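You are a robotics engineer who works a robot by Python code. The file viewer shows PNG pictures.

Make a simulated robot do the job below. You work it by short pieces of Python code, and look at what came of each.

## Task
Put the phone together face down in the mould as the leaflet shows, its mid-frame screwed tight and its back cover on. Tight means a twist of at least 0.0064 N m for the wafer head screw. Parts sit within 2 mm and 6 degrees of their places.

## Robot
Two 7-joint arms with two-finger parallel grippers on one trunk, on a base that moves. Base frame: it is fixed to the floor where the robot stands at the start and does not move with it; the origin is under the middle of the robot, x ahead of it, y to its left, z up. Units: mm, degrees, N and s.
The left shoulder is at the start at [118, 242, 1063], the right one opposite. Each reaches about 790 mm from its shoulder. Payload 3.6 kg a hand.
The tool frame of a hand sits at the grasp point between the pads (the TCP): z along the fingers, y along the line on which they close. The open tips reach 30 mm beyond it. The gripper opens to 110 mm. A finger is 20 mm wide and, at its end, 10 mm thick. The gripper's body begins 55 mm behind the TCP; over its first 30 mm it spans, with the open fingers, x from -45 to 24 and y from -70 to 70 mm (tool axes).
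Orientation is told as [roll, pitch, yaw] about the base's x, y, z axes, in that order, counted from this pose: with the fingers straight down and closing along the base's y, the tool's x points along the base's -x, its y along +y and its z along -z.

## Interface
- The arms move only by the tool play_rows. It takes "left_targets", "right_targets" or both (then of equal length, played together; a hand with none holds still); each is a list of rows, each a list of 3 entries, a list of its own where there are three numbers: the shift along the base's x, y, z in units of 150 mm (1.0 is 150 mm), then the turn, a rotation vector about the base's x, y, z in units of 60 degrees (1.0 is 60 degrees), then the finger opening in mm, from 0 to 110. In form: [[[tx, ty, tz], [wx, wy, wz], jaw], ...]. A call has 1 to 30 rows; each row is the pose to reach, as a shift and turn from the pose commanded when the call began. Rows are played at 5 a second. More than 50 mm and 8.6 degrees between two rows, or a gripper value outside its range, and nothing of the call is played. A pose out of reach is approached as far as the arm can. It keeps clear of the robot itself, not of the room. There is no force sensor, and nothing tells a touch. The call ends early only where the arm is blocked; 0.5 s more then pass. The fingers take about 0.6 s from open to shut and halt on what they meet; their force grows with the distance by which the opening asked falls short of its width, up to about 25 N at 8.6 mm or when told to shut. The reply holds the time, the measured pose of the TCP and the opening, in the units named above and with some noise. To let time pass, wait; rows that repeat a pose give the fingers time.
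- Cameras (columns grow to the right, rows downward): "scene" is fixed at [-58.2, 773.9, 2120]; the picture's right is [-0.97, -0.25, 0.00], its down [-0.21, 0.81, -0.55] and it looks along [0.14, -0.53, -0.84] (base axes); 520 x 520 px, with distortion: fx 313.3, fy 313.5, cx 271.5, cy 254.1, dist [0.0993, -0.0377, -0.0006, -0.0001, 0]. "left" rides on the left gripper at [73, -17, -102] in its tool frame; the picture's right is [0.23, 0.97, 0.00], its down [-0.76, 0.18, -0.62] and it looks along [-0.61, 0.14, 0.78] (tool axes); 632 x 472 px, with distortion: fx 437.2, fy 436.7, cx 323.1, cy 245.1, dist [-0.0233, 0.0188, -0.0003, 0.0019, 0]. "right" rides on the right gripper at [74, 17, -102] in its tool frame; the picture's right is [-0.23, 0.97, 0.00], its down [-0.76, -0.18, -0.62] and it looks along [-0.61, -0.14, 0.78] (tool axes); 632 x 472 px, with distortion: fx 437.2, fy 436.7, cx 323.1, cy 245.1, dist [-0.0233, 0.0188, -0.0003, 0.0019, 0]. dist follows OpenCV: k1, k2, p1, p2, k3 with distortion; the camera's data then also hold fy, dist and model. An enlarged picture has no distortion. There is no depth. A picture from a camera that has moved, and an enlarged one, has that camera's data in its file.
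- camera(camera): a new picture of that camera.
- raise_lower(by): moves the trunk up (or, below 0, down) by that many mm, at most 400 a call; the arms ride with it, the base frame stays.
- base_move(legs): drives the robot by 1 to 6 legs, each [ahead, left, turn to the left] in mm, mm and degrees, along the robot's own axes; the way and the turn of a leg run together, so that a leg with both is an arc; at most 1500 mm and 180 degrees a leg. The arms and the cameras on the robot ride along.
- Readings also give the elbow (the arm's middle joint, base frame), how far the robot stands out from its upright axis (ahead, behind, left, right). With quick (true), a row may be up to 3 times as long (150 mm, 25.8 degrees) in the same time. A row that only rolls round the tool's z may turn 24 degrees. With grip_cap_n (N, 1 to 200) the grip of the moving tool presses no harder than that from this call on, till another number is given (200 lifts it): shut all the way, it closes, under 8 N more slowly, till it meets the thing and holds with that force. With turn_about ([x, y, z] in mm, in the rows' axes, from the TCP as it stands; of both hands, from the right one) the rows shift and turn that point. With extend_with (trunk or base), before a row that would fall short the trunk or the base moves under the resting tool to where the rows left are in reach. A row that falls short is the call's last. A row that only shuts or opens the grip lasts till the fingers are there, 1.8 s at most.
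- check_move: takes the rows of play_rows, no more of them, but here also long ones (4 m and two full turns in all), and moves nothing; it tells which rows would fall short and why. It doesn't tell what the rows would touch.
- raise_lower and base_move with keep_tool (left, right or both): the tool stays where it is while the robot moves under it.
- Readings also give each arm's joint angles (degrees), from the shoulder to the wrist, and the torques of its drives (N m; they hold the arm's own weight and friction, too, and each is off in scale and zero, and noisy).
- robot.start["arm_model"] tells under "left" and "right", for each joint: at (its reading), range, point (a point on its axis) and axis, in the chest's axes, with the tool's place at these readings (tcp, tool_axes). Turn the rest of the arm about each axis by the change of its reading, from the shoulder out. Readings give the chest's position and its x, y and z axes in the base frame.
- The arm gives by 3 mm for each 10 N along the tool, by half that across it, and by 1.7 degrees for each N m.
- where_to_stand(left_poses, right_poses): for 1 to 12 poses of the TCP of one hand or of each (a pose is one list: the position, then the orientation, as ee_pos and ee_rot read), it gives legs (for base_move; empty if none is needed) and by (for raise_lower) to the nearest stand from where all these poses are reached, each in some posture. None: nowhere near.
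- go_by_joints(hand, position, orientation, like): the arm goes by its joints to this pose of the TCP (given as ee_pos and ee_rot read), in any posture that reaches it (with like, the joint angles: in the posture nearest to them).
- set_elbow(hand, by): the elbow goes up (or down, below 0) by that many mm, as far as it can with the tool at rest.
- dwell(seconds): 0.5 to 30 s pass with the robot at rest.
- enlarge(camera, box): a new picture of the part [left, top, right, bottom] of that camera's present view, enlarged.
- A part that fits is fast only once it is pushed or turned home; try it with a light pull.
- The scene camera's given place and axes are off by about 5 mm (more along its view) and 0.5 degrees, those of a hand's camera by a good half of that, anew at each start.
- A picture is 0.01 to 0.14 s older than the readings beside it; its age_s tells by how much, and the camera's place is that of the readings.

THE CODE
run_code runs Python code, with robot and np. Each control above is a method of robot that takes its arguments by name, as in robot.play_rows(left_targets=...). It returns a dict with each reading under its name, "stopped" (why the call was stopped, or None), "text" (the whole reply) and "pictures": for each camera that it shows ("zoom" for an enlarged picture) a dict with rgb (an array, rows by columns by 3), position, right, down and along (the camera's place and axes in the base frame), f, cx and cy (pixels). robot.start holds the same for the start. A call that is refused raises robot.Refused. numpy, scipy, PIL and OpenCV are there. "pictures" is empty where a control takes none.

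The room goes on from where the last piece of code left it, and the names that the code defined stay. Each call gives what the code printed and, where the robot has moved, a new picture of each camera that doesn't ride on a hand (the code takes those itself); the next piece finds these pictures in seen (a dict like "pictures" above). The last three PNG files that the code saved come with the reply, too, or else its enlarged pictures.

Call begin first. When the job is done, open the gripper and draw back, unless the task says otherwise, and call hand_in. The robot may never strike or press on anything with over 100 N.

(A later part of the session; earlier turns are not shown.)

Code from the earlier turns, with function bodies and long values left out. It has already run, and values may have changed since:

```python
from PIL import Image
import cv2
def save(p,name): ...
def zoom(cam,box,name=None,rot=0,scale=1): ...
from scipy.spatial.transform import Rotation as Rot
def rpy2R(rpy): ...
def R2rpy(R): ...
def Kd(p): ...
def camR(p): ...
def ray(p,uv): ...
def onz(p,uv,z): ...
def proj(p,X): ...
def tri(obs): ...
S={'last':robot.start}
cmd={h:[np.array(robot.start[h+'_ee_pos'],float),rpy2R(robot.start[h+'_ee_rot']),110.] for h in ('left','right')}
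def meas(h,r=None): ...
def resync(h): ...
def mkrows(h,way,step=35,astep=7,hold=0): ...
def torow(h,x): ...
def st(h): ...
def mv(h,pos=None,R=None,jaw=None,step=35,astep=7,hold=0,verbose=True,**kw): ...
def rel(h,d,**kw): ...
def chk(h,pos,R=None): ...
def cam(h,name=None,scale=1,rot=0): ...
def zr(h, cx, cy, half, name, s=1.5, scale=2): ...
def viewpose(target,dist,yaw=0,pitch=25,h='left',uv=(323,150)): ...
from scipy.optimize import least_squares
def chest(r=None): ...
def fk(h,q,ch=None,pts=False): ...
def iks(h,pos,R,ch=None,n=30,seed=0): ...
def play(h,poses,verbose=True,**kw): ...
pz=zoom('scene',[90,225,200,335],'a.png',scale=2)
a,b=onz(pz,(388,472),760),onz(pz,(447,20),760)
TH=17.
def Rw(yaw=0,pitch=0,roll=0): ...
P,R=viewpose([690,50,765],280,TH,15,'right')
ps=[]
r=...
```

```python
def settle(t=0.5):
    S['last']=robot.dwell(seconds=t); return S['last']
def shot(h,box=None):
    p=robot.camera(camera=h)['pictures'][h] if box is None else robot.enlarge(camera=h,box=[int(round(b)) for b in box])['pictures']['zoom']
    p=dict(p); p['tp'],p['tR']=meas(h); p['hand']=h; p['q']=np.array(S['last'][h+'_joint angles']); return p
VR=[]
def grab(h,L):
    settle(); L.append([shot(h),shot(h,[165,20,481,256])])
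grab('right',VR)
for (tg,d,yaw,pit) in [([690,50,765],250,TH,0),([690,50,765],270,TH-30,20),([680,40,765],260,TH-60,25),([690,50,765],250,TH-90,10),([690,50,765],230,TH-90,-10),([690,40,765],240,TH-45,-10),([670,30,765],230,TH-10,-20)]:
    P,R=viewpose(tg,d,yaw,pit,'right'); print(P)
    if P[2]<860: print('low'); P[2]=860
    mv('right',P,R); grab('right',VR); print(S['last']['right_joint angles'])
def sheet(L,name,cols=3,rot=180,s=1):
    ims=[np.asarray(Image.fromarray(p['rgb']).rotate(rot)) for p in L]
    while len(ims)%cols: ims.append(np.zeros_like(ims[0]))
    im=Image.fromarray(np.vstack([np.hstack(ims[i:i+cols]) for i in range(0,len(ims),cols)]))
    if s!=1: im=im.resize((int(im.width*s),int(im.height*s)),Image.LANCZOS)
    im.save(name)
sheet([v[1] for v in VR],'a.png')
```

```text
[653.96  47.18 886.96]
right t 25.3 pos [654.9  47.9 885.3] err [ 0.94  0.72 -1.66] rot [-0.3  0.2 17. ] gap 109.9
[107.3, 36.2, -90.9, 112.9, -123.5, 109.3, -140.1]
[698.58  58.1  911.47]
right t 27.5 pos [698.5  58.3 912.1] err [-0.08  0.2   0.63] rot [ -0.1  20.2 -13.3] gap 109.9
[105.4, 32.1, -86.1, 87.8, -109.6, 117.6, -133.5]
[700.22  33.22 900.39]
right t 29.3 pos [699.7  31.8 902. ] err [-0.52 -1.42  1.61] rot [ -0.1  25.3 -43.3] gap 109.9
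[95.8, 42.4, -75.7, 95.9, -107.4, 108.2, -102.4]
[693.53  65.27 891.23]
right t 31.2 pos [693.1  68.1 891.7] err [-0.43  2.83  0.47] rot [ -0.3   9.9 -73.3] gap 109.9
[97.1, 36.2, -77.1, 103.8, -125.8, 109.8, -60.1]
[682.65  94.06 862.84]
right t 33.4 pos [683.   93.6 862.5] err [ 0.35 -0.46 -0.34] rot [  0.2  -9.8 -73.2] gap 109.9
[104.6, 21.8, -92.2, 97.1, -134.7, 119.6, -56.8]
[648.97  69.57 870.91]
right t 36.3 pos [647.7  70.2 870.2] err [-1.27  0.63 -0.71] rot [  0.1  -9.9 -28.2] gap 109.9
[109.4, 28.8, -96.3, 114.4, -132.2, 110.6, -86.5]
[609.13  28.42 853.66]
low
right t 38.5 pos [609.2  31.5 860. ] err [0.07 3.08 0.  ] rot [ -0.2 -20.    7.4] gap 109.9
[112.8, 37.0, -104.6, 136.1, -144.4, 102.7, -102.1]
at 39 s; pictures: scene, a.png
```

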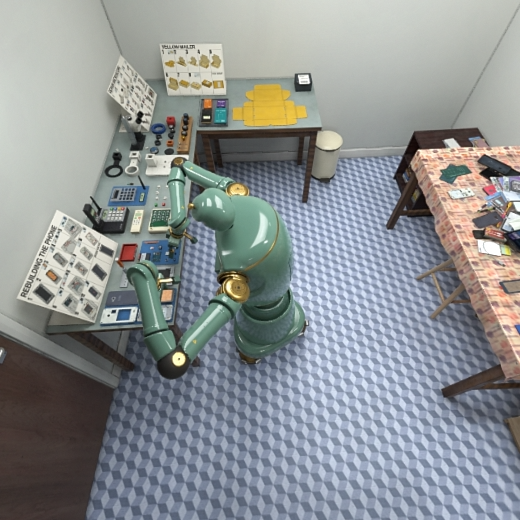

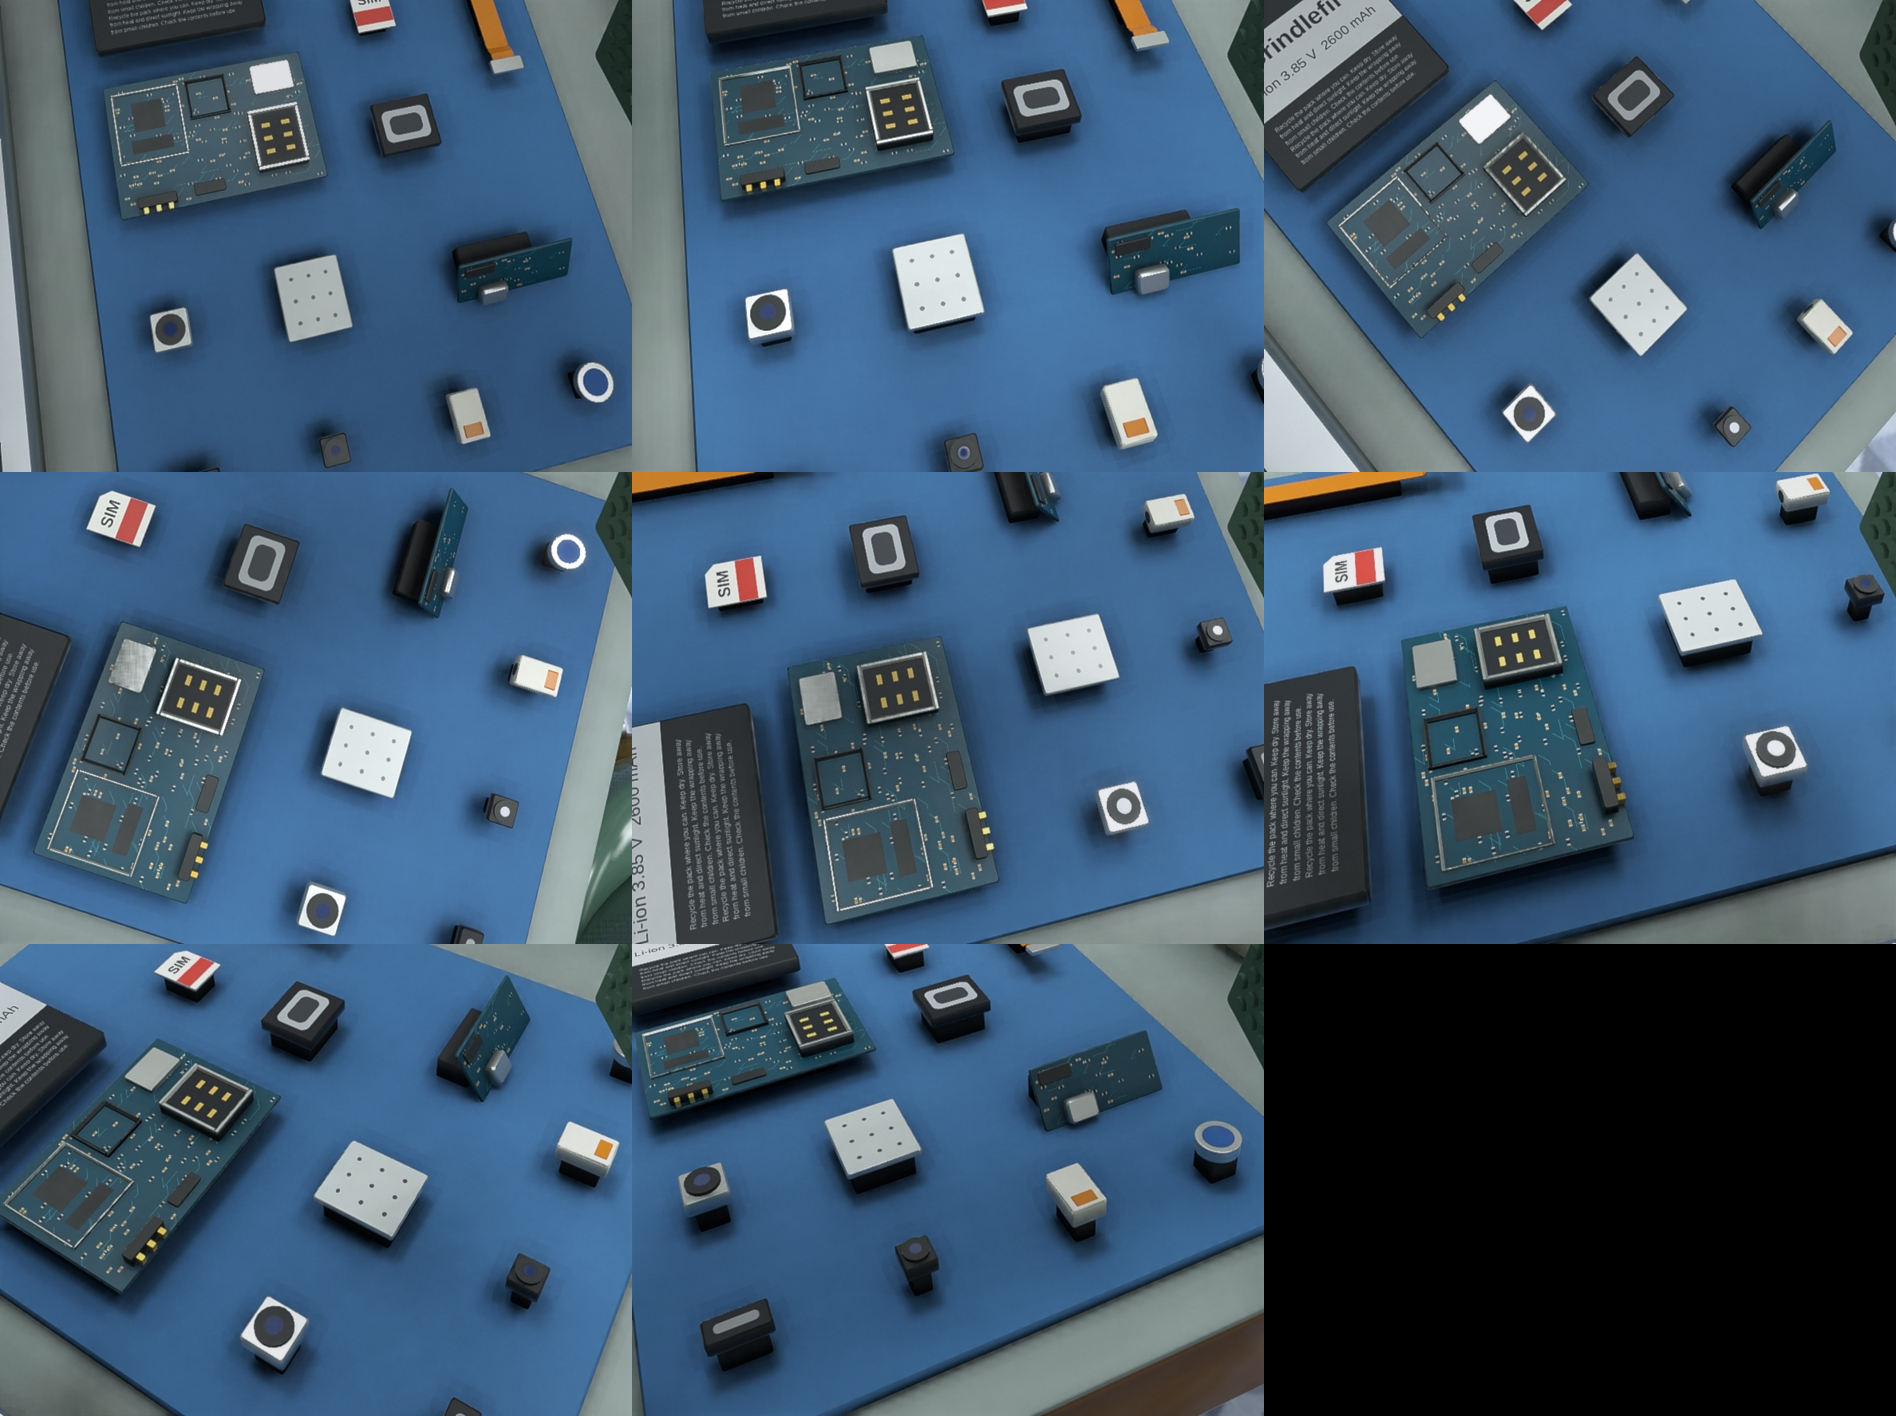

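```python
def W2B(uv):
    uv=np.array(uv,float); c,s=np.cos(np.radians(TH)),np.sin(np.radians(TH)); out=uv.copy()
    out[...,0]=O[0]+c*uv[...,0]-s*uv[...,1]; out[...,1]=O[1]+s*uv[...,0]+c*uv[...,1]; return out
def B2W(xy):
    xy=np.array(xy,float); c,s=np.cos(np.radians(TH)),np.sin(np.radians(TH)); out=xy.copy(); dx=xy[...,0]-O[0];dy=xy[...,1]-O[1]
    out[...,0]=c*dx+s*dy; out[...,1]=-s*dx+c*dy; return out
O=np.array([681.,181.])
def fproj(p,X):
    Xc=(np.asarray(X,float)-np.array(p['position']))@camR(p); x=Xc[...,0]/Xc[...,2]; y=Xc[...,1]/Xc[...,2]
    if 'dist' in p:
        k1,k2,p1,p2,k3=p['dist']; r2=x*x+y*y; f=1+k1*r2+k2*r2*r2
        x,y=x*f+2*p1*x*y+p2*(r2+2*x*x),y*f+p1*(r2+2*y*y)+2*p2*x*y
    return np.stack([p['f']*x+p['cx'],p.get('fy',p['f'])*y+p['cy']],-1)
def ortho(p,uc,vc,z,hu,hv,s):
    # picture: up = +u, left = +v ; s px/mm
    us=uc+hu-(np.arange(int(2*hu*s))+.5)/s; vs=vc+hv-(np.arange(int(2*hv*s))+.5)/s
    U,V=np.meshgrid(us,vs,indexing='ij'); X=W2B(np.stack([U,V,np.full_like(U,z)],-1))
    m=fproj(p,X).astype(np.float32)
    return cv2.remap(np.ascontiguousarray(p['rgb']),m[...,0],m[...,1],cv2.INTER_CUBIC),m
def tracks(L,uc,vc,z,hu,hv,s=5,tol=8,ratio=0.75):
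    sift=cv2.SIFT_create(contrastThreshold=0.02); F=[]
    for p in L:
        im,m=ortho(p,uc,vc,z,hu,hv,s); H,Wd=p['rgb'].shape[:2]
        mask=((m[...,0]>6)&(m[...,0]<Wd-6)&(m[...,1]>6)&(m[...,1]<H-6)).astype(np.uint8)
        g=cv2.cvtColor(im,cv2.COLOR_RGB2GRAY); k=sift.detect(g,mask); seenk=set(); k2=[]
        for kk in k:
            key=(round(kk.pt[0],1),round(kk.pt[1],1))
            if key in seenk or kk.size>14: continue
            seenk.add(key); kk.angle=0; k2.append(kk)
        k,d=sift.compute(g,k2); xy=np.array([kk.pt for kk in k],np.float32)-0.25
        uv=cv2.remap(m,xy[None,:,0],xy[None,:,1],cv2.INTER_LINEAR)[0]; F.append((xy/s,d,uv))
    par={}
    def find(a):
        while par.setdefault(a,a)!=a: a=par[a]
        return a
    for i in range(len(L)):
        for j in range(i+1,len(L)):
            D=np.linalg.norm(F[i][1][:,None]-F[j][1][None],axis=2); G=np.linalg.norm(F[i][0][:,None]-F[j][0][None],axis=2); D[G>tol]=1e4
            for a in range(len(D)):
                o=np.argsort(D[a])[:2]
                if D[a,o[0]]<230 and D[a,o[0]]<ratio*D[a,o[1]] and D[:,o[0]].argmin()==a: par[find((i,a))]=find((j,o[0]))
    T={}
    for a in list(par): T.setdefault(find(a),[]).append(a)
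    return [[(i,F[i][2][a]) for i,a in t] for t in T.values() if len(t)>=3 and len(set(i for i,a in t))==len(t)]
def mount(p):
    return p['tR'].T@(np.array(p['position'])-p['tp']),p['tR'].T@camR(p)
MN={'right':(np.mean([mount(v[0])[0] for v in VR],0),Rot.from_matrix([mount(v[0])[1] for v in VR]).mean().as_matrix())}
print(MN, [ (v[1]['f'],v[1]['cx'],v[1]['cy']) for v in VR[:1]], mount(VR[0][1]))
L=[v[1] for v in VR]; c=B2W([690,50]); T=tracks(L,c[0],c[1],770,110,90); print(len(T),np.bincount([i for t in T for i,_ in t]))
from scipy.sparse import lil_matrix
def BA(L,T,h,sp=0.3,sr=0.1,sig=0.4,verbose=True):
    n=len(L); I=np.array([i for t in T for i,_ in t]); J=np.array([j for j,t in enumerate(T) for _ in t]); UV=np.array([uv for t in T for _,uv in t],float)
    X0=np.array([tri([(L[i],uv) for i,uv in t])[0] for t in T])
    f=np.array([p['f'] for p in L])[I]; cc=np.array([[p['cx'],p['cy']] for p in L])[I]
    tp=np.array([p['tp'] for p in L]); tR=np.array([p['tR'] for p in L])
    def un(x): return x[:3],x[3:6],x[6:6+6*n].reshape(n,6),x[6+6*n:].reshape(-1,3)
    def res(x):
        dp,dr,E,X=un(x); Rt=Rot.from_rotvec(E[:,3:],degrees=True).as_matrix()@tR; pt=tp+E[:,:3]
        Rc=Rt@(Rot.from_rotvec(dr,degrees=True).as_matrix()@MN[h][1]); pc=pt+Rt@(MN[h][0]+dp)
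        Xc=np.einsum('nji,nj->ni',Rc[I],X[J]-pc[I]); e=(Xc[:,:2]/Xc[:,2:]*f[:,None]+cc-UV)/sig
        e=e/np.sqrt(np.sqrt(1+(e**2).sum(1,keepdims=True)/2))
        return np.r_[e.ravel(),dp/3,dr/0.4,(E[:,:3]/sp).ravel(),(E[:,3:]/sr).ravel()]
    x0=np.r_[np.zeros(6+6*n),X0.ravel()]; Sp=lil_matrix((2*len(I)+6+6*n,len(x0)),dtype=int)
    for k in range(len(I)):
        Sp[2*k:2*k+2,:6]=1; Sp[2*k:2*k+2,6+6*I[k]:12+6*I[k]]=1; Sp[2*k:2*k+2,6+6*n+3*J[k]:9+6*n+3*J[k]]=1
    Sp[2*len(I):,:6+6*n]=1
    from scipy.optimize._numdiff import approx_derivative, group_columns
    Sp=Sp.tocsr(); g=group_columns(Sp); x=x0
    import scipy.sparse as sps, scipy.sparse.linalg as spl
    for it in range(25):
        r=res(x); Jm=approx_derivative(res,x,sparsity=(Sp,g),abs_step=1e-4,method='2-point'); H=(Jm.T@Jm).tocsc()
        dx=spl.spsolve(H+1e-6*sps.eye(len(x)),-Jm.T@r); a=1
        while a>0.01 and (res(x+a*dx)**2).sum()>(r**2).sum(): a/=2
        x=x+a*dx
    dp,dr,E,X=un(x); e=np.linalg.norm(res(x)[:2*len(I)].reshape(-1,2),axis=1)*sig
    if verbose: print('dp',dp,'dr',dr,'med px',np.median(e)); print(E)
    bad=np.zeros(len(T)); np.maximum.at(bad,J,e)
    return dp,dr,E,X,bad
dp,dr,E,X,bad=BA(L,T,'right'); T=[t for t,b in zip(T,bad) if b<0.8]; print(len(T)); dp,dr,E,X,bad=BA(L,T,'right')
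print(np.percentile(X[:,2],[5,25,50,75,95]))
```

```text
{'right': (array([  73.49,   16.88, -102.81]), array([[-0.23, -0.76, -0.61],
       [ 0.97, -0.18, -0.14],
       [-0.  , -0.62,  0.78]]))} [(867.9, 317.2, 450.4)] (array([  73.31,   15.11, -102.55]), array([[-0.23, -0.76, -0.61],
       [ 0.97, -0.18, -0.14],
       [ 0.  , -0.62,  0.78]]))
408 [317 117 355 305 293  44  37  15]
dp [0.39 4.41 1.18] dr [0.36 0.07 0.33] med px 0.21042977901533155
[[ 0.86  0.09 -0.42 -0.04 -0.09  0.11]
 [-0.96 -0.25 -0.11 -0.06  0.04  0.15]
 [ 1.17  0.26  0.38  0.06  0.06 -0.01]
 [-0.07  0.97 -0.42  0.17 -0.25 -0.08]
 [ 0.37  1.1   0.43  0.27  0.12 -0.03]
 [ 0.07 -1.11 -0.05 -0.16 -0.09 -0.2 ]
 [-1.33 -1.28 -0.56 -0.23  0.18 -0.11]
 [-0.02  0.32  0.77  0.2  -0.17  0.07]]
262
dp [ 1.91  3.38 -2.18] dr [0.12 0.17 0.18] med px 0.12570949518034982
[[ 0.6  -0.11 -0.18 -0.04 -0.09  0.1 ]
 [-1.02 -0.34 -0.14 -0.01  0.13  0.05]
 [ 0.72  0.09  0.44 -0.   -0.07  0.01]
 [ 0.04  0.51 -0.64  0.11 -0.07 -0.02]
 [ 0.    0.71  0.21  0.08  0.01 -0.08]
 [-0.3  -0.81  0.31 -0.12  0.01 -0.11]
 [ 0.    0.    0.    0.    0.    0.  ]
 [ 0.    0.    0.    0.    0.    0.  ]]
[783.56 784.14 784.33 786.81 788.69]
at 39 s; pictures: none, as the robot has not moved
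```

```python
for v in VR:
    a,b=mount(v[0]),mount(v[1]); print(a[0],b[0],Rot.from_matrix(a[1]@MN['right'][1].T).as_rotvec(degrees=True),v[0]['position']-v[1]['position'])
print(VR[0][0]['right'],VR[0][1]['f'],VR[0][1]['cx'])
```

```text
[  73.31   15.11 -102.55] [  73.31   15.11 -102.55] [ 0.09 -0.   -0.09] [0. 0. 0.]
[  73.49   16.01 -103.2 ] [  73.49   16.01 -103.2 ] [-0.17 -0.07 -0.12] [0. 0. 0.]
[  72.49   16.12 -103.13] [  72.49   16.12 -103.13] [-0.04  0.02  0.01] [0. 0. 0.]
[  74.16   19.78 -101.36] [  74.16   19.78 -101.36] [ 0.06 -0.02  0.01] [0. 0. 0.]
[  72.72   16.99 -103.4 ] [  72.72   16.99 -103.4 ] [-0.1   0.03  0.15] [0. 0. 0.]
[  74.15   17.48 -103.07] [  74.15   17.48 -103.07] [0.11 0.08 0.02] [0. 0. 0.]
[  73.63   16.57 -103.07] [  73.63   16.57 -103.07] [0.11 0.08 0.07] [0. 0. 0.]
[  73.95   16.98 -102.69] [  73.95   16.98 -102.69] [-0.07 -0.11 -0.03] [0. 0. 0.]
[-0.07  1.   -0.06] 867.9 317.2
at 39 s; pictures: none, as the robot has not moved
```

```python
MN['right']=(np.array([73.6,17.,-102.5]),MN['right'][1])
def fromcam(p,h=None):
    h=h or p['hand']; q=dict(p); q['tR']=camR(p)@MN[h][1].T; q['tp']=np.array(p['position'])-q['tR']@MN[h][0]; return q
L2=[fromcam(p) for p in L]
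T=tracks(L,c[0],c[1],784,110,90); print(len(T),np.bincount([i for t in T for i,_ in t]))
dp,dr,E,X,bad=BA(L2,T,'right',verbose=False); T=[t for t,b in zip(T,bad) if b<1.0]; print(len(T),np.bincount([i for t in T for i,_ in t])); dp,dr,E,X,bad=BA(L2,T,'right')
print(np.percentile(X[:,2],[5,25,50,75,95]))
dp,dr,E,X,bad=BA(L,T,'right')
```

```text
623 [390 298 443 360 436 379 330 130]
484 [306 243 355 297 348 304 277 102]
dp [-0.48  1.87 -1.75] dr [ 0.23  0.28 -0.01] med px 0.1335124896731245
[[ 0.27  0.88 -0.69  0.17 -0.02 -0.02]
 [-0.09 -0.19 -0.26 -0.   -0.08 -0.03]
 [-0.13  0.59  0.03  0.1   0.05  0.02]
 [-0.78 -1.03  0.33  0.01 -0.01 -0.04]
 [ 0.64  0.47 -0.16 -0.04  0.02  0.06]
 [ 0.17  0.13  0.2  -0.04 -0.01  0.01]
 [-0.18  0.05  0.36  0.02 -0.03  0.05]
 [ 0.22 -0.73  0.21 -0.08  0.08 -0.11]]
[790.47 790.76 790.93 794.83 795.07]
dp [ 3.14  2.43 -8.07] dr [0.28 0.2  0.04] med px 0.13208038346127274
[[ 0.4   0.01 -0.37 -0.   -0.04  0.07]
 [ 0.04  0.14  0.14  0.1  -0.08  0.09]
 [ 0.33  0.17  0.28  0.06 -0.01 -0.02]
 [-0.33  1.13 -0.66  0.14 -0.06 -0.05]
 [ 0.55 -0.5   0.16 -0.05 -0.11 -0.11]
 [-0.01  0.26 -0.11 -0.01  0.05 -0.01]
 [-0.66 -0.62  0.35 -0.07  0.08 -0.03]
 [-0.19 -0.46  0.24 -0.08  0.04 -0.04]]
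at 39 s; pictures: none, as the robot has not moved
```

```python
C=[viewpose([690,50,765],280,TH,15,'right')]+[viewpose(tg,d,yaw,pit,'right') for (tg,d,yaw,pit) in [([690,50,765],250,TH,0),([690,50,765],270,TH-30,20),([680,40,765],260,TH-60,25),([690,50,765],250,TH-90,10),([690,50,765],230,TH-90,-10),([690,40,765],240,TH-45,-10),([670,30,765],230,TH-10,-20)]]
C[-1][0][2]=860
L3=[dict(p,tp=cc[0],tR=cc[1]) for p,cc in zip(L,C)]
L4=[dict(p,tp=fk('right',p['q'])[0],tR=fk('right',p['q'])[1]) for p in L]
dp,dr,E,X,bad=BA(L3,T,'right');print(np.percentile(X[:,2],[5,25,50,75,95]))
dp,dr,E,X,bad=BA(L4,T,'right');print(np.percentile(X[:,2],[5,25,50,75,95]))
for a,b,d,e in zip(L,L2,L3,L4): print(a['tp']-d['tp'],b['tp']-d['tp'],e['tp']-d['tp'],*[Rot.from_matrix(x['tR']@d['tR'].T).as_rotvec(degrees=True) for x in (a,b,e)])
```

```text
dp [-1.57  1.21  1.81] dr [ 0.37  0.43 -0.19] med px 0.1348647216747367
[[-0.79 -0.06  0.44  0.03  0.01 -0.17]
 [ 0.86 -0.43 -1.18 -0.13  0.05  0.23]
 [ 0.65 -0.34 -0.13 -0.01 -0.11 -0.09]
 [-0.25 -0.89  0.29 -0.05  0.07  0.02]
 [ 0.06  0.85  0.69 -0.19  0.1   0.08]
 [ 0.07 -0.38 -0.13  0.07 -0.07 -0.01]
 [-0.33  0.07 -0.54  0.1   0.04 -0.04]
 [-0.13  1.34  0.59  0.16 -0.03  0.19]]
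[788.75 789.1  789.27 793.08 793.24]
dp [-0.46  1.24 -1.41] dr [ 0.27  0.15 -0.13] med px 0.13366713844108613
[[ 0.22 -0.18 -1.02 -0.03  0.01 -0.05]
 [ 0.18  0.34  0.35  0.06 -0.13  0.05]
 [-0.06  0.19  0.82  0.08 -0.04  0.01]
 [-0.15 -0.23  0.45  0.04 -0.03 -0.04]
 [ 0.17  0.26 -0.66 -0.   -0.01 -0.03]
 [-0.18  0.04 -0.33  0.02  0.07 -0.02]
 [ 0.46  0.13 -1.    0.06  0.06  0.  ]
 [-0.5  -0.39  1.43 -0.02 -0.06  0.07]]
[794.16 794.3  794.49 798.36 798.72]
[-2.07  1.03  1.94] [-1.21 -0.73  1.94] [-2.8  -0.02  5.36] [-0.09 -0.03 -0.37] [-0.15 -0.05 -0.26] [-0.06 -0.19 -0.27]
[ 1.04  0.62 -1.46] [ 1.46  0.21 -0.71] [-0.2  -0.85  1.7 ] [-0.37  0.2   0.  ] [-0.19  0.18  0.12] [-0.25  0.13  0.04]
[-0.08  0.5   0.43] [ 0.9  -0.57  0.62] [-0.47 -0.53  3.02] [ 0.  -0.  -0.2] [ 0.04  0.01 -0.22] [ 0.04  0.05 -0.24]
[-0.62 -1.52  1.41] [0.51 1.07 0.64] [-1.28 -0.3   3.75] [ 0.14  0.28 -0.06] [ 0.08  0.3  -0.04] [ 0.16  0.17 -0.07]
[-0.53  2.63  0.57] [-0.27  1.74  1.26] [-0.59  1.27  5.01] [-0.06  0.19  0.03] [-0.01  0.13 -0.13] [ 0.03  0.04 -0.06]
[ 0.45 -0.46 -0.64] [ 0.48  0.35 -0.27] [ 0.07 -0.35  3.49] [ 0.25 -0.13 -0.17] [ 0.3 -0.  -0.2] [ 0.34 -0.26 -0.19]
[ 0.93  1.23 -1.31] [ 0.34  0.73 -0.85] [-1.26  0.1   3.66] [ 0.13  0.04 -0.18] [ 0.09  0.16 -0.27] [ 0.13 -0.02 -0.23]
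[0.37 2.78 0.1 ] [0.12 2.89 0.35] [0.02 1.99 1.92] [0. 0. 0.] [ 0.07 -0.11  0.05] [ 0.08 -0.06 -0.08]
at 39 s; pictures: none, as the robot has not moved
```

```python
def shot(h,box=None):
    p=robot.camera(camera=h)['pictures'][h] if box is None else robot.enlarge(camera=h,box=[int(round(b)) for b in box])['pictures']['zoom']
    p=dict(p); p['tp'],p['tR']=meas(h); p['hand']=h; p['q']=np.array(S['last'][h+'_joint angles']); p['ch']=chest(); p['cmd']=[np.copy(x) for x in cmd[h]]; p['gap']=S['last'][h+'_finger_gap']
    p['pos0']=np.array(p['position']); p['R0']=camR(p); return p
def setpose(p,pos,Rc):
    q=dict(p); q['position']=np.array(pos); q['right'],q['down'],q['along']=Rc[:,0],Rc[:,1],Rc[:,2]; return q
def applyBA(L,h,dp,dr,E):
    out=[]
    for p,e in zip(L,E):
        Rt=Rot.from_rotvec(e[3:],degrees=True).as_matrix()@p['tR']; pt=p['tp']+e[:3]
        out.append(setpose(p,pt+Rt@(MN[h][0]+dp),Rt@Rot.from_rotvec(dr,degrees=True).as_matrix()@MN[h][1]))
    return out
def gray(p):
    if 'g' not in p: p['g']=cv2.cvtColor(np.ascontiguousarray(p['rgb']),cv2.COLOR_RGB2GRAY).astype(np.float32)
    return p['g']
def patch(p,X,half,s):
    n=int(round(half*s)); a=np.arange(-n,n+1)/s; A,B=np.meshgrid(a,a)
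    m=fproj(p,np.stack([X[0]+A,X[1]+B,np.full_like(A,X[2])],-1)).astype(np.float32); H,Wd=p['rgb'].shape[:2]
    ok=m[...,0].min()>1 and m[...,1].min()>1 and m[...,0].max()<Wd-2 and m[...,1].max()<H-2
    return cv2.remap(gray(p),m[...,0],m[...,1],cv2.INTER_LINEAR),ok
def subpix(Rm):
    _,mx,_,(x,y)=cv2.minMaxLoc(Rm)
    if not(0<x<Rm.shape[1]-1 and 0<y<Rm.shape[0]-1): return None
    dx=(Rm[y,x-1]-Rm[y,x+1])/(2*(Rm[y,x-1]-2*mx+Rm[y,x+1])-1e-9); dy=(Rm[y-1,x]-Rm[y+1,x])/(2*(Rm[y-1,x]-2*mx+Rm[y+1,x])-1e-9)
    return x+dx,y+dy,mx
def mklm(Ls,T,X,half=1.6,s=8):
    M=[]
    for t,x in zip(T,X):
        M.append({'X':x,'views':[Ls[i] for i,_ in t],'half':half})
    return M
def match(p,lm,win,s=8,thr=0.75):
    X=lm['X']; d=X-p['position']; d/=np.linalg.norm(d)
    best=max(lm['views'],key=lambda v:np.dot(d,(X-v['position'])/np.linalg.norm(X-v['position'])))
    t,ok=patch(best,X,lm['half'],s)
    if not ok or t.std()<2: return None
    im,ok=patch(p,X,lm['half']+win,s)
    if not patch(p,X,lm['half']+0.3,2)[1]: return None
    r=subpix(cv2.matchTemplate(im,t,cv2.TM_CCOEFF_NORMED))
    if r is None or r[2]<thr: return None
    c0=(im.shape[0]-t.shape[0])/2
    return np.array([(r[0]-c0)/s,(r[1]-c0)/s,0])
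def locate(ps,M,wins=(5,1.0,0.5),verbose=True,sp=3,sr=0.4):
    # ps: pictures from one and the same camera pose
    if isinstance(ps,dict): ps=[ps]
    for p in ps: gray(p)
    pos0,Rc0=np.array(ps[0]['position'],float),camR(ps[0]); x=np.zeros(6)
    def at(x): return [setpose(p,pos0+x[:3],Rot.from_rotvec(x[3:],degrees=True).as_matrix()@Rc0) for p in ps]
    for w in wins:
        cur=at(x); obs=[]
        for k,p in enumerate(cur):
            for lm in M:
                d=match(p,lm,w,s=5 if w>2 else 8)
                if d is not None: obs.append((k,lm['X'],fproj(p,lm['X']+d),d))
        if len(obs)<6: print('locate: too few',len(obs)); return None
        D=np.array([o[3] for o in obs])
        if w>2:
            cnt=(np.linalg.norm(D[:,None]-D[None],axis=2)<0.7).sum(1); keep=np.linalg.norm(D-D[cnt.argmax()],axis=1)<1.3; obs=[o for o,kk in zip(obs,keep) if kk]
        K=np.array([o[0] for o in obs]); XX=np.array([o[1] for o in obs]); UV=np.array([o[2] for o in obs])
        sc=np.array([np.linalg.norm(o[1]-pos0)/ps[o[0]]['f'] for o in obs])
        def err(x):
            e=np.zeros((len(obs),2))
            for k,p in enumerate(at(x)):
                if (K==k).any(): e[K==k]=fproj(p,XX[K==k])-UV[K==k]
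            return e*sc[:,None]
        def res(x):
            e=err(x)/(0.06 if w<2 else 0.2); e=e/np.sqrt(np.sqrt(1+(e**2).sum(1,keepdims=True))); return np.r_[e.ravel(),x[:3]/sp,x[3:]/sr]
        x=least_squares(res,x,diff_step=None,x_scale=[1,1,1,.3,.3,.3]).x
    e=np.linalg.norm(err(x),axis=1)
    if verbose: print('locate n',len(obs),'med mm %.3f'%np.median(e),'corr',x)
    return at(x)
dp,dr,E,X,bad=BA(L4,T,'right',sp=0.6,verbose=False); print(dp,dr)
LR=applyBA(L4,'right',dp,dr,E); [gray(p) for p in LR]
M0=mklm(LR,T,X)[::3]
HE={'right':(MN['right'][0]+dp,Rot.from_rotvec(dr,degrees=True).as_matrix()@MN['right'][1])}
def toolof(p):
    h=p['hand']; R=camR(p)@HE[h][1].T; return np.array(p['position'])-R@HE[h][0],R
mv('right',[670,60,850],Rw(0)); 
log=[]
def probe():
    settle(); p=shot('right',[165,0,481,236]); q=locate(p,M0,verbose=False)[0]; tp,tR=toolof(q); tip=tp+tR[:,2]*30
    f=fk('right',p['q'],p['ch']); c0=cmd['right'][0]
    print('cmd',c0,'vis',tp-c0,'read',p['tp']-c0,'fk',f[0]-c0,'visrot',Rot.from_matrix(tR@cmd['right'][1].T).as_rotvec(degrees=True),p['ch'][0])
probe()
for d in [(0,0,0),(0.3,0,0),(0.3,0,0),(0.3,0,0),(-0.3,0,0),(-0.3,0,0),(0,0.5,0),(0,0.5,0),(0,-0.5,0),(0,0,-2),(0,0,-2),(0,0,-5),(0,0,9)]:
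    rel('right',d,verbose=False); probe()
```

```text
[ 0.    1.6  -2.37] [ 0.31  0.19 -0.15]
right t 40.2 pos [668.4  61.2 849.2] err [-1.6  1.2 -0.8] rot [ 0.1  0.3 17. ] gap 109.9
cmd [670.  60. 850.] vis [-0.99  0.63  1.38] read [-2.   1.1 -1.2] fk [-0.78  0.24  0.08] visrot [ 0.05  0.09 -0.06] [ 251.4   69.7 1076.1]
cmd [670.  60. 850.] vis [-1.08  0.61  1.12] read [-1.6  0.5 -0.9] fk [-1.27  0.39  0.01] visrot [ 0.03  0.12 -0.07] [ 251.5   69.8 1076.1]
cmd [670.3  60.  850. ] vis [-0.62  0.88  1.81] read [-0.8  1.7 -1.4] fk [-0.78  0.96  0.7 ] visrot [ 0.02  0.09 -0.08] [ 251.5   69.8 1076.1]
cmd [670.6  60.  850. ] vis [-0.46  1.03  2.19] read [-0.1  0.9 -1.3] fk [-0.66  0.66  0.72] visrot [ 0.02  0.1  -0.09] [ 251.5   69.8 1076.1]
cmd [670.9  60.  850. ] vis [-0.8   1.1   2.24] read [-0.4  1.  -1.2] fk [-0.96  0.66  0.72] visrot [ 0.02  0.07 -0.09] [ 251.5   69.8 1076.1]
cmd [670.6  60.  850. ] vis [-0.48  1.1   2.23] read [-0.1  1.  -1.2] fk [-0.66  0.66  0.72] visrot [ 0.01  0.08 -0.09] [ 251.5   69.8 1076.1]
cmd [670.3  60.  850. ] vis [-0.65  1.03  2.71] read [-0.4  1.2 -1. ] fk [-0.55  0.81  1.37] visrot [ 0.01  0.08 -0.09] [ 251.5   69.8 1076.1]
cmd [670.3  60.5 850. ] vis [0.03 1.25 2.93] read [-0.7  1.   0.7] fk [0.05 1.19 1.39] visrot [ 0.06  0.06 -0.07] [ 251.5   69.7 1076.1]
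cmd [670.3  61.  850. ] vis [0.53 0.98 2.35] read [ 1.3  0.5 -0.8] fk [0.19 0.64 0.74] visrot [ 0.04  0.07 -0.08] [ 251.5   69.8 1076.1]
cmd [670.3  60.5 850. ] vis [0.03 1.42 1.79] read [0.5 3.1 0.8] fk [-0.22  1.33  0.05] visrot [ 0.04  0.09 -0.07] [ 251.5   69.8 1076.1]
cmd [670.3  60.5 848. ] vis [0.1  1.49 2.68] read [-0.2  1.9  0.4] fk [0.34 1.03 0.86] visrot [ 0.03  0.11 -0.07] [ 251.5   69.8 1076.1]
cmd [670.3  60.5 846. ] vis [-0.    1.44  2.9 ] read [-0.1  1.7  0. ] fk [0.01 0.91 0.98] visrot [ 0.03  0.13 -0.06] [ 251.4   69.8 1076.1]
cmd [670.3  60.5 841. ] vis [-0.68  1.35  2.84] read [-1.1  2.3  0.2] fk [-0.91  1.42  1.54] visrot [ 0.03  0.14 -0.04] [ 251.5   69.8 1076.1]
cmd [670.3  60.5 850. ] vis [-1.36  0.64  2.96] read [-0.8  0.6  0.4] fk [-1.48  0.35  1.35] visrot [ 0.03  0.09 -0.08] [ 251.5   69.8 1076.1]
at 53 s; pictures: scene, 125_zoom.png, 128_zoom.png, 131_zoom.png
```

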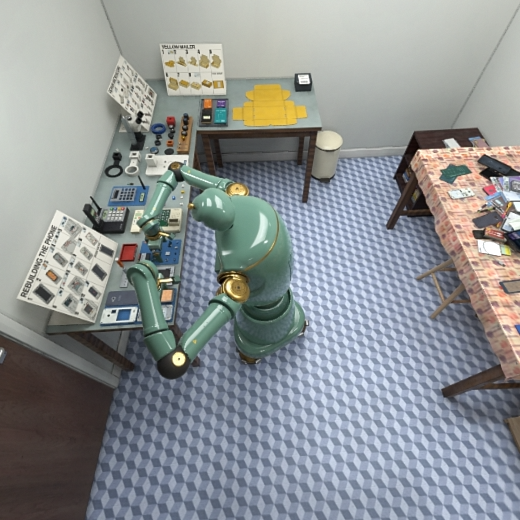

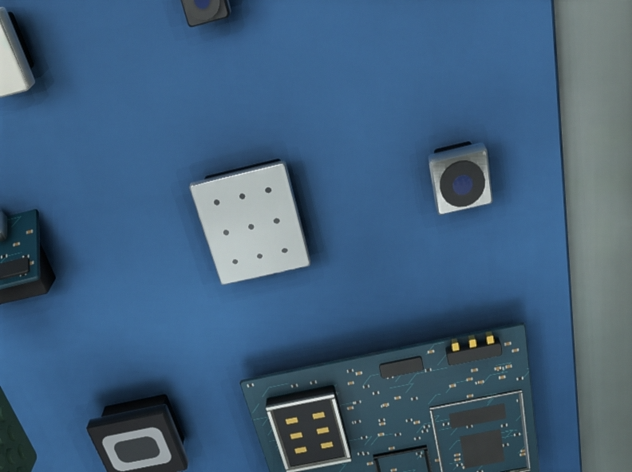

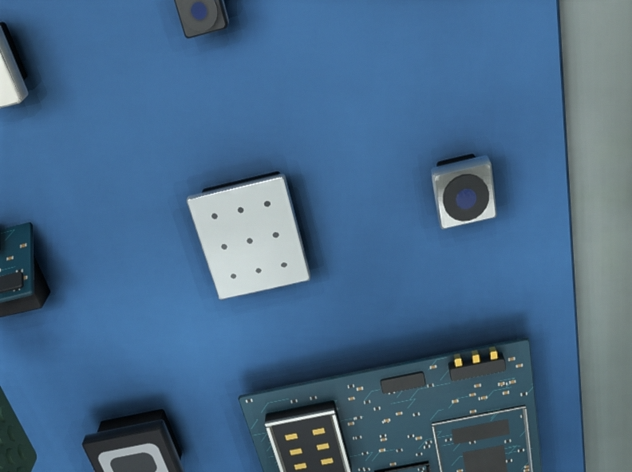

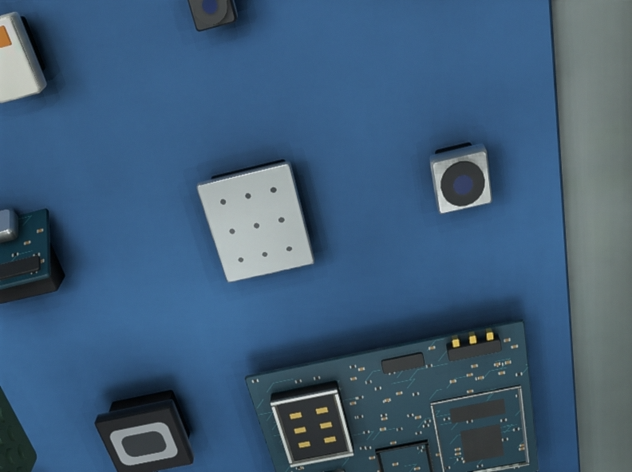

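```python
def blank(): Image.new('RGB',(8,8)).save('z.png')
mv('right',[640,-60,960],Rw(0))
VL=[]
for (tg,d,yaw,pit) in [([640,330,790],300,TH,10),([620,370,790],250,TH,-10),([640,350,790],260,TH+40,15),([620,360,790],250,TH+90,10),([650,300,790],260,TH+90,-10),([670,200,790],290,TH+60,15),([670,200,790],280,TH,10),([780,260,790],300,TH+30,0)]:
    P,R=viewpose(tg,d,yaw,pit,'left'); print(P)
    if P[2]<890: print('low'); P[2]=890
    mv('left',P,R); grab('left',VL); print(S['last']['left_joint angles'])
sheet([v[1] for v in VL],'a.png')
```

```text
right t 54.6 pos [638.4 -58.6 961.1] err [-1.6  1.4  1.1] rot [ 0.2  0.  16.8] gap 109.9
[617.8  309.82 964.1 ]
left t 56.4 pos [618.1 311.  964.9] err [0.3  1.18 0.8 ] rot [ 0.1 10.1 17. ] gap 109.9
[118.2, 31.1, -92.9, 93.9, -110.8, 120.3, -155.9]
[568.8  346.15 903.98]
left t 58.1 pos [570.  346.4 901.3] err [ 1.2   0.25 -2.68] rot [ 0.1 -9.9 16.9] gap 109.9
[111.6, 47.8, -93.5, 123.8, -128.6, 104.8, -135.3]
[645.02 341.51 926.71]
left t 60.6 pos [645.9 341.1 925.3] err [ 0.88 -0.41 -1.41] rot [ 0.4 15.1 57. ] gap 109.9
[107.6, 35.3, -85.8, 87.5, -112.2, 116.0, -123.7]
[631.46 349.31 916.23]
left t 63.0 pos [631.3 350.5 915.2] err [-0.16  1.19 -1.03] rot [  0.   10.1 107. ] gap 109.9
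[101.1, 42.1, -77.9, 101.7, -122.2, 110.9, -64.9]
[676.5  243.53 912.05]
left t 64.8 pos [675.2 244.4 910.4] err [-1.3   0.87 -1.65] rot [  0.3 -10.4 107.1] gap 109.9
[111.1, 12.9, -92.1, 83.0, -130.9, 123.7, -61.7]
[679.26 187.61 956.03]
left t 66.9 pos [678.8 189.9 955.3] err [-0.46  2.29 -0.73] rot [-0.1 14.9 76.9] gap 109.9
[107.0, 14.3, -78.7, 80.9, -115.7, 112.7, -87.2]
[652.4  183.31 944.95]
left t 69.7 pos [653.6 183.4 943.9] err [ 1.2   0.09 -1.05] rot [ 0.  10.  16.8] gap 109.9
[114.6, 9.6, -91.3, 80.1, -110.5, 116.5, -146.4]
[750.53 209.62 956.75]
left t 71.7 pos [750.4 208.2 956. ] err [-0.13 -1.42 -0.75] rot [ 0.1  0.1 47.1] gap 109.9
[115.1, 0.8, -92.2, 55.0, -119.0, 115.1, -132.4]
at 72 s; pictures: scene, a.png
```

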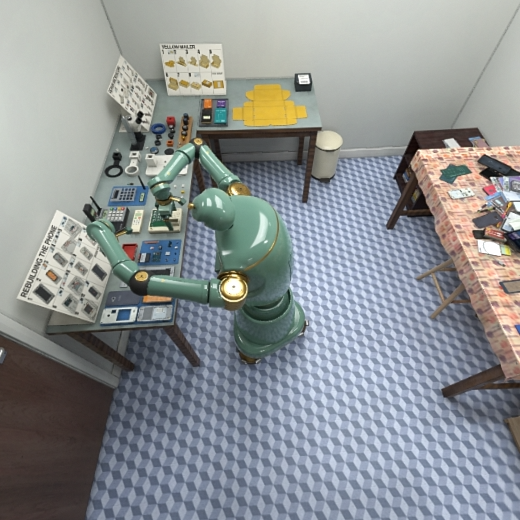

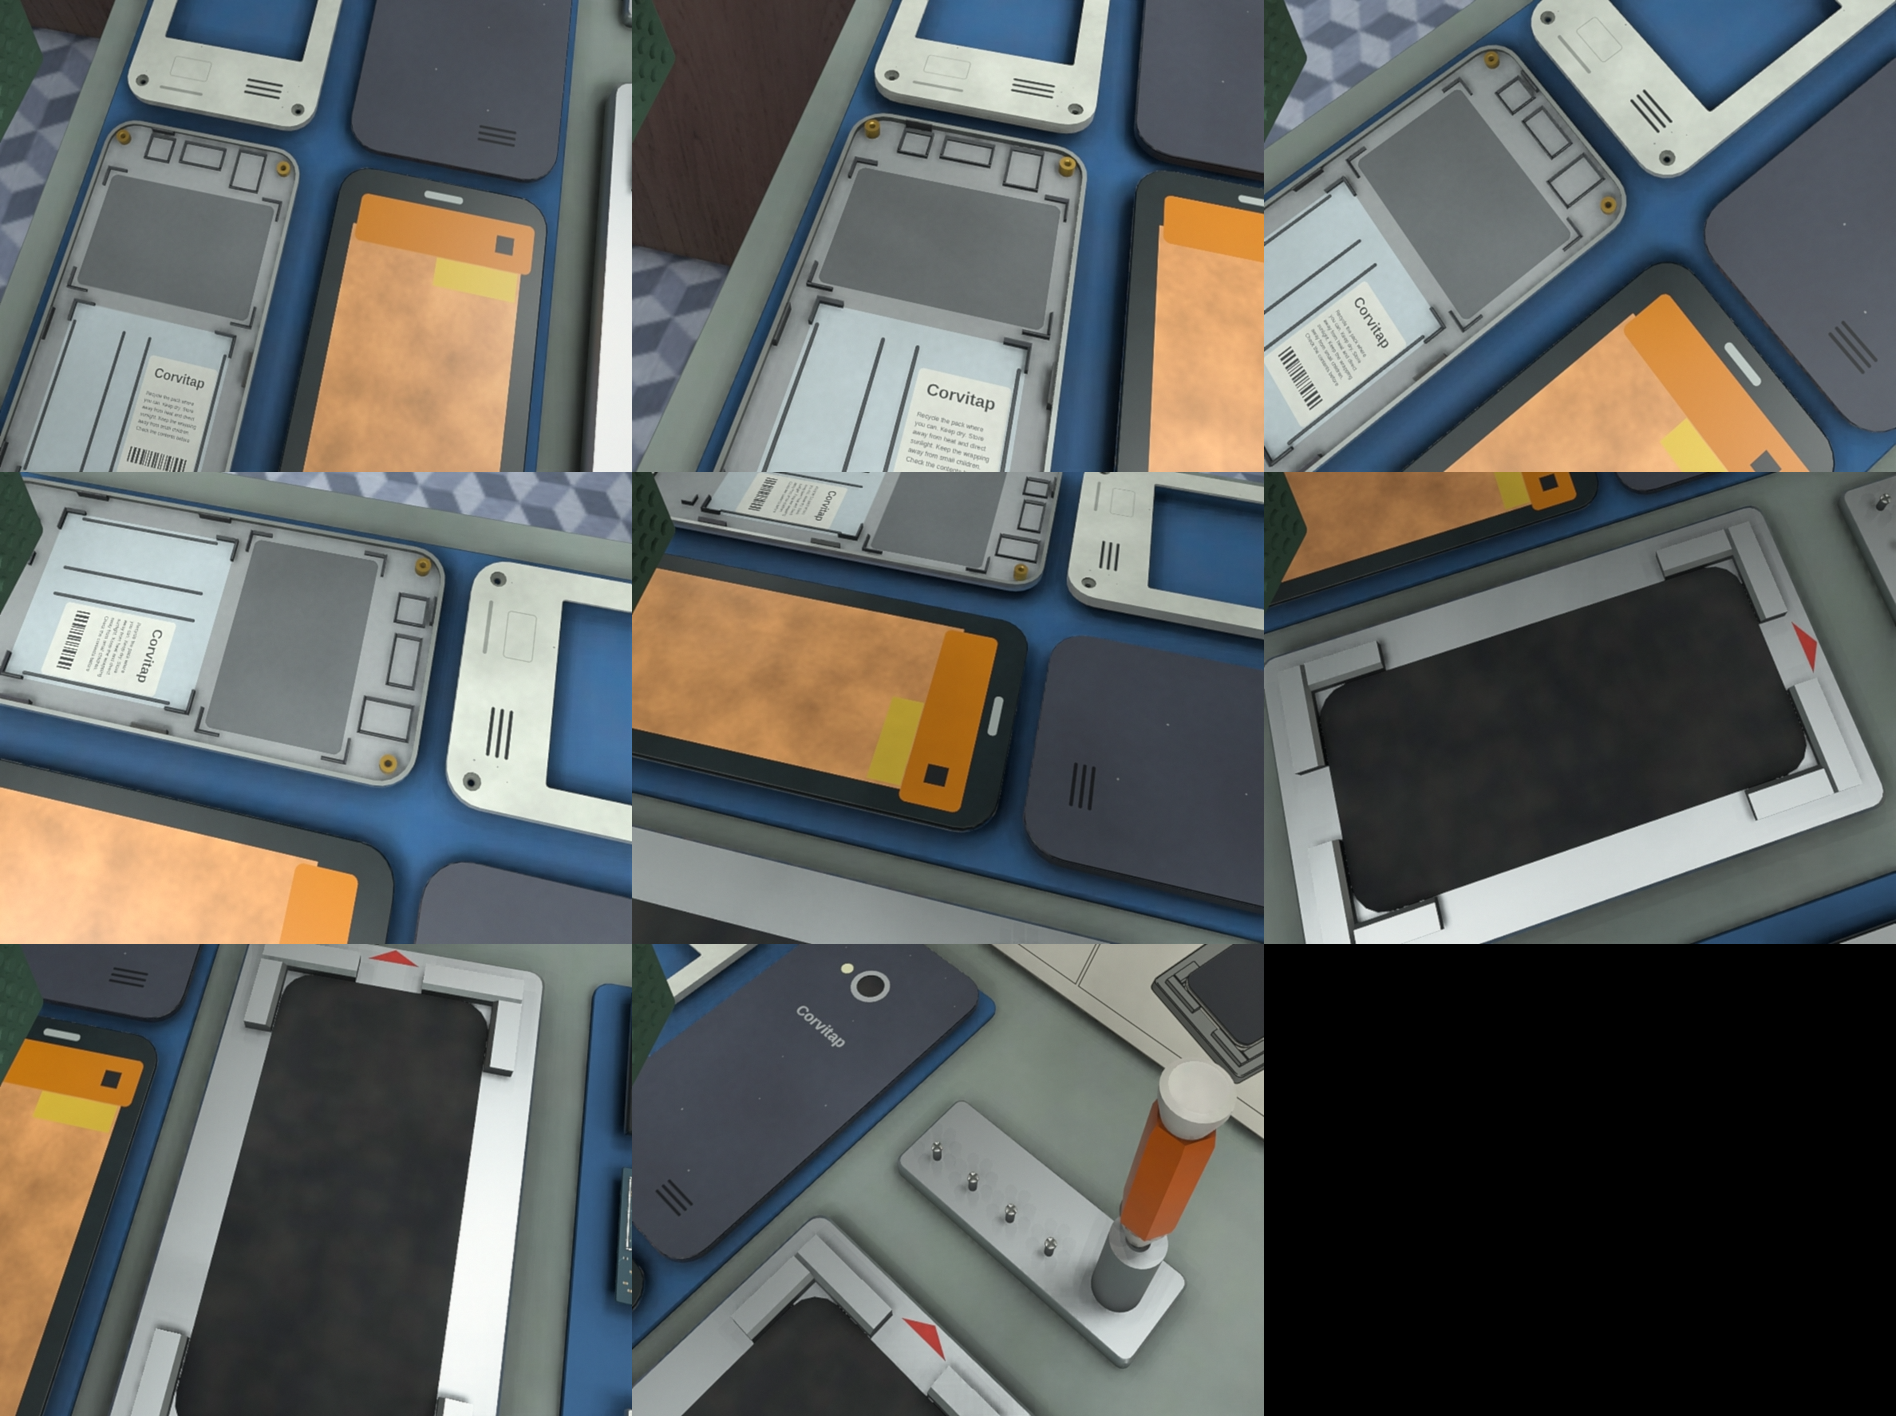

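```python
MN['left']=(np.array([73.6,-17.,-102.5]),Rot.from_matrix([mount(v[0])[1] for v in VL]).mean().as_matrix()); print(np.mean([mount(v[0])[0] for v in VL],0))
def fromfk(p):
    a,b=fk(p['hand'],p['q'],p['ch']); return dict(p,tp=a,tR=b)
mv('left',[680,280,990],Rw(20))
for (tg,d,yaw,pit) in [([600,350,790],260,TH+10,25),([590,360,790],230,TH+50,-15),([580,360,790],230,TH+140,5),([580,360,790],230,TH+115,25)]:
    P,R=viewpose(tg,d,yaw,pit,'left')
    if P[2]<880: print('low'); P[2]=880
    mv('left',P,R); grab('left',VL); print(S['last']['left_joint angles'])
LL=[fromfk(v[1]) for v in VL]
c=B2W([640,300]); TL=tracks(LL,c[0],c[1],790,150,150,s=4); print(len(TL),np.bincount([i for t in TL for i,_ in t]))
dp,dr,E,X,bad=BA(LL,TL,'left',verbose=False); TL=[t for t,b in zip(TL,bad) if b<1.0]; print(len(TL),np.bincount([i for t in TL for i,_ in t])); dpl,drl,EL,XL,bad=BA(LL,TL,'left')
print(np.percentile(XL[:,2],[5,25,50,75,95])); sheet([v[1] for v in VL[8:]],'a.png',cols=2)
```

```text
[  73.38  -16.36 -103.51]
left t 73.4 pos [680.9 278.1 987.9] err [ 0.9 -1.9 -2.1] rot [-0.4 -0.1 37.1] gap 109.9
left t 75.2 pos [621.8 350.3 925.3] err [ 0.49 -0.65 -0.09] rot [ 0.2 25.  27.1] gap 109.9
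[113.7, 32.2, -97.3, 81.1, -105.2, 125.6, -162.5]
left t 77.7 pos [575.5 308.4 883.3] err [ 0.69 -0.85 -0.3 ] rot [ -0.2 -15.1  67.1] gap 109.9
[111.2, 33.6, -96.4, 119.6, -137.4, 117.9, -82.8]
left t 81.4 pos [598.1 360.2 893.4] err [-0.26  1.64 -2.56] rot [  0.1   5.1 157.1] gap 109.9
[92.7, 45.0, -70.9, 113.0, -138.6, 121.3, -14.7]
left t 83.3 pos [571.8 380.2 893.7] err [ 0.73  1.54 -1.85] rot [ -0.3  25.  131.7] gap 109.9
[76.2, 61.2, -55.1, 123.2, -123.3, 95.6, -35.4]
427 [256 187 271 269 152  16  23  19 273 211 233 225]
339 [212 151 227 221 124   6  14  13 229 185 209 194]
dp [-0.23  1.67 -0.55] dr [-0.01  0.03  0.46] med px 0.16260986551816162
[[ 0.03  0.13 -0.09 -0.    0.03 -0.05]
 [ 0.1   0.79 -0.59  0.02  0.04 -0.01]
 [-0.23 -0.49  0.96  0.05  0.08 -0.01]
 [-0.31 -0.35  0.81  0.01  0.04 -0.01]
 [ 0.12  0.53 -0.38 -0.02  0.03 -0.04]
 [ 0.22  0.31  0.09  0.09 -0.09  0.01]
 [ 0.06  0.24  0.02  0.05 -0.03  0.03]
 [ 0.05 -0.55 -0.06 -0.12  0.   -0.02]
 [ 0.35 -0.4  -0.05 -0.01 -0.02 -0.02]
 [ 0.15 -0.26  0.04 -0.   -0.09  0.06]
 [ 0.06  0.35 -0.09 -0.06  0.02  0.06]
 [-0.47 -0.19 -0.64  0.01  0.11 -0.04]]
[791.01 791.27 791.34 791.71 794.34]
at 84 s; pictures: scene, a.png
```

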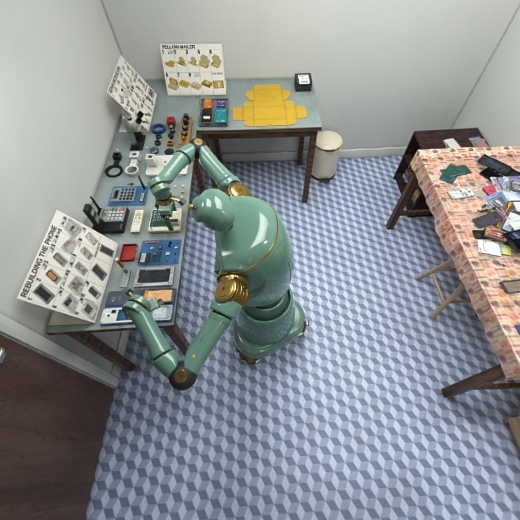

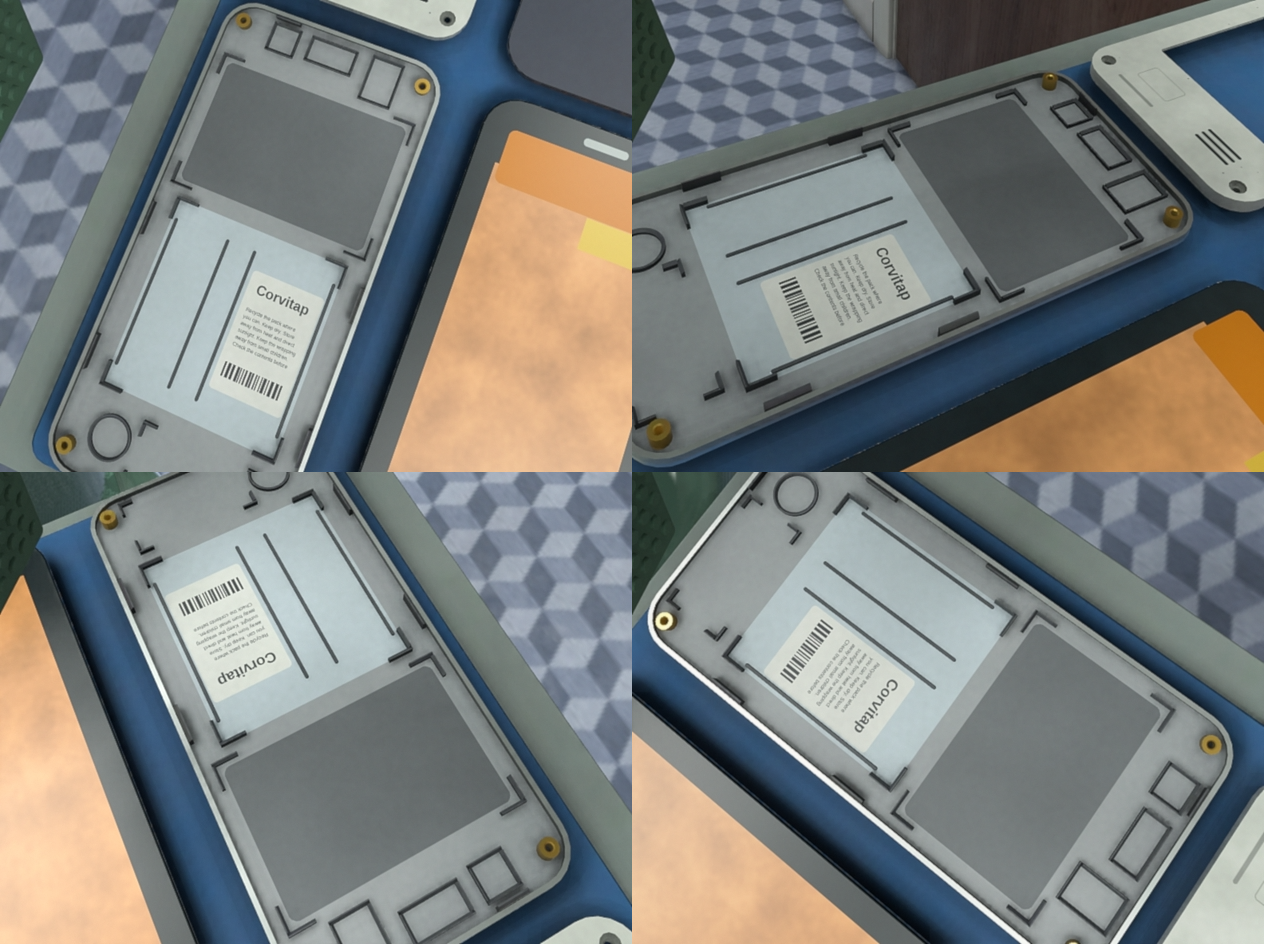

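```python
HE['left']=(MN['left'][0]+dpl,Rot.from_rotvec(drl,degrees=True).as_matrix()@MN['left'][1])
LLc=applyBA(LL,'left',dpl,drl,EL); [gray(p) for p in LLc]
mv('left',[610,285,880],Rw(0))
FG={'left':[],'right':[]}
for g in (100,70,40,20,8,0):
    mv('left',jaw=g,hold=2,verbose=False); settle(); FG['left'].append(shot('left')); print(S['last']['left_finger_gap'])
sheet(FG['left'],'a.png')
```

```text
left t 87.6 pos [611.1 286.3 879.4] err [ 1.1  1.3 -0.6] rot [ 0.1 -0.1 16.8] gap 109.9
100.1
70.0
39.7
19.9
7.7
0.3
at 97 s; pictures: scene, a.png
```

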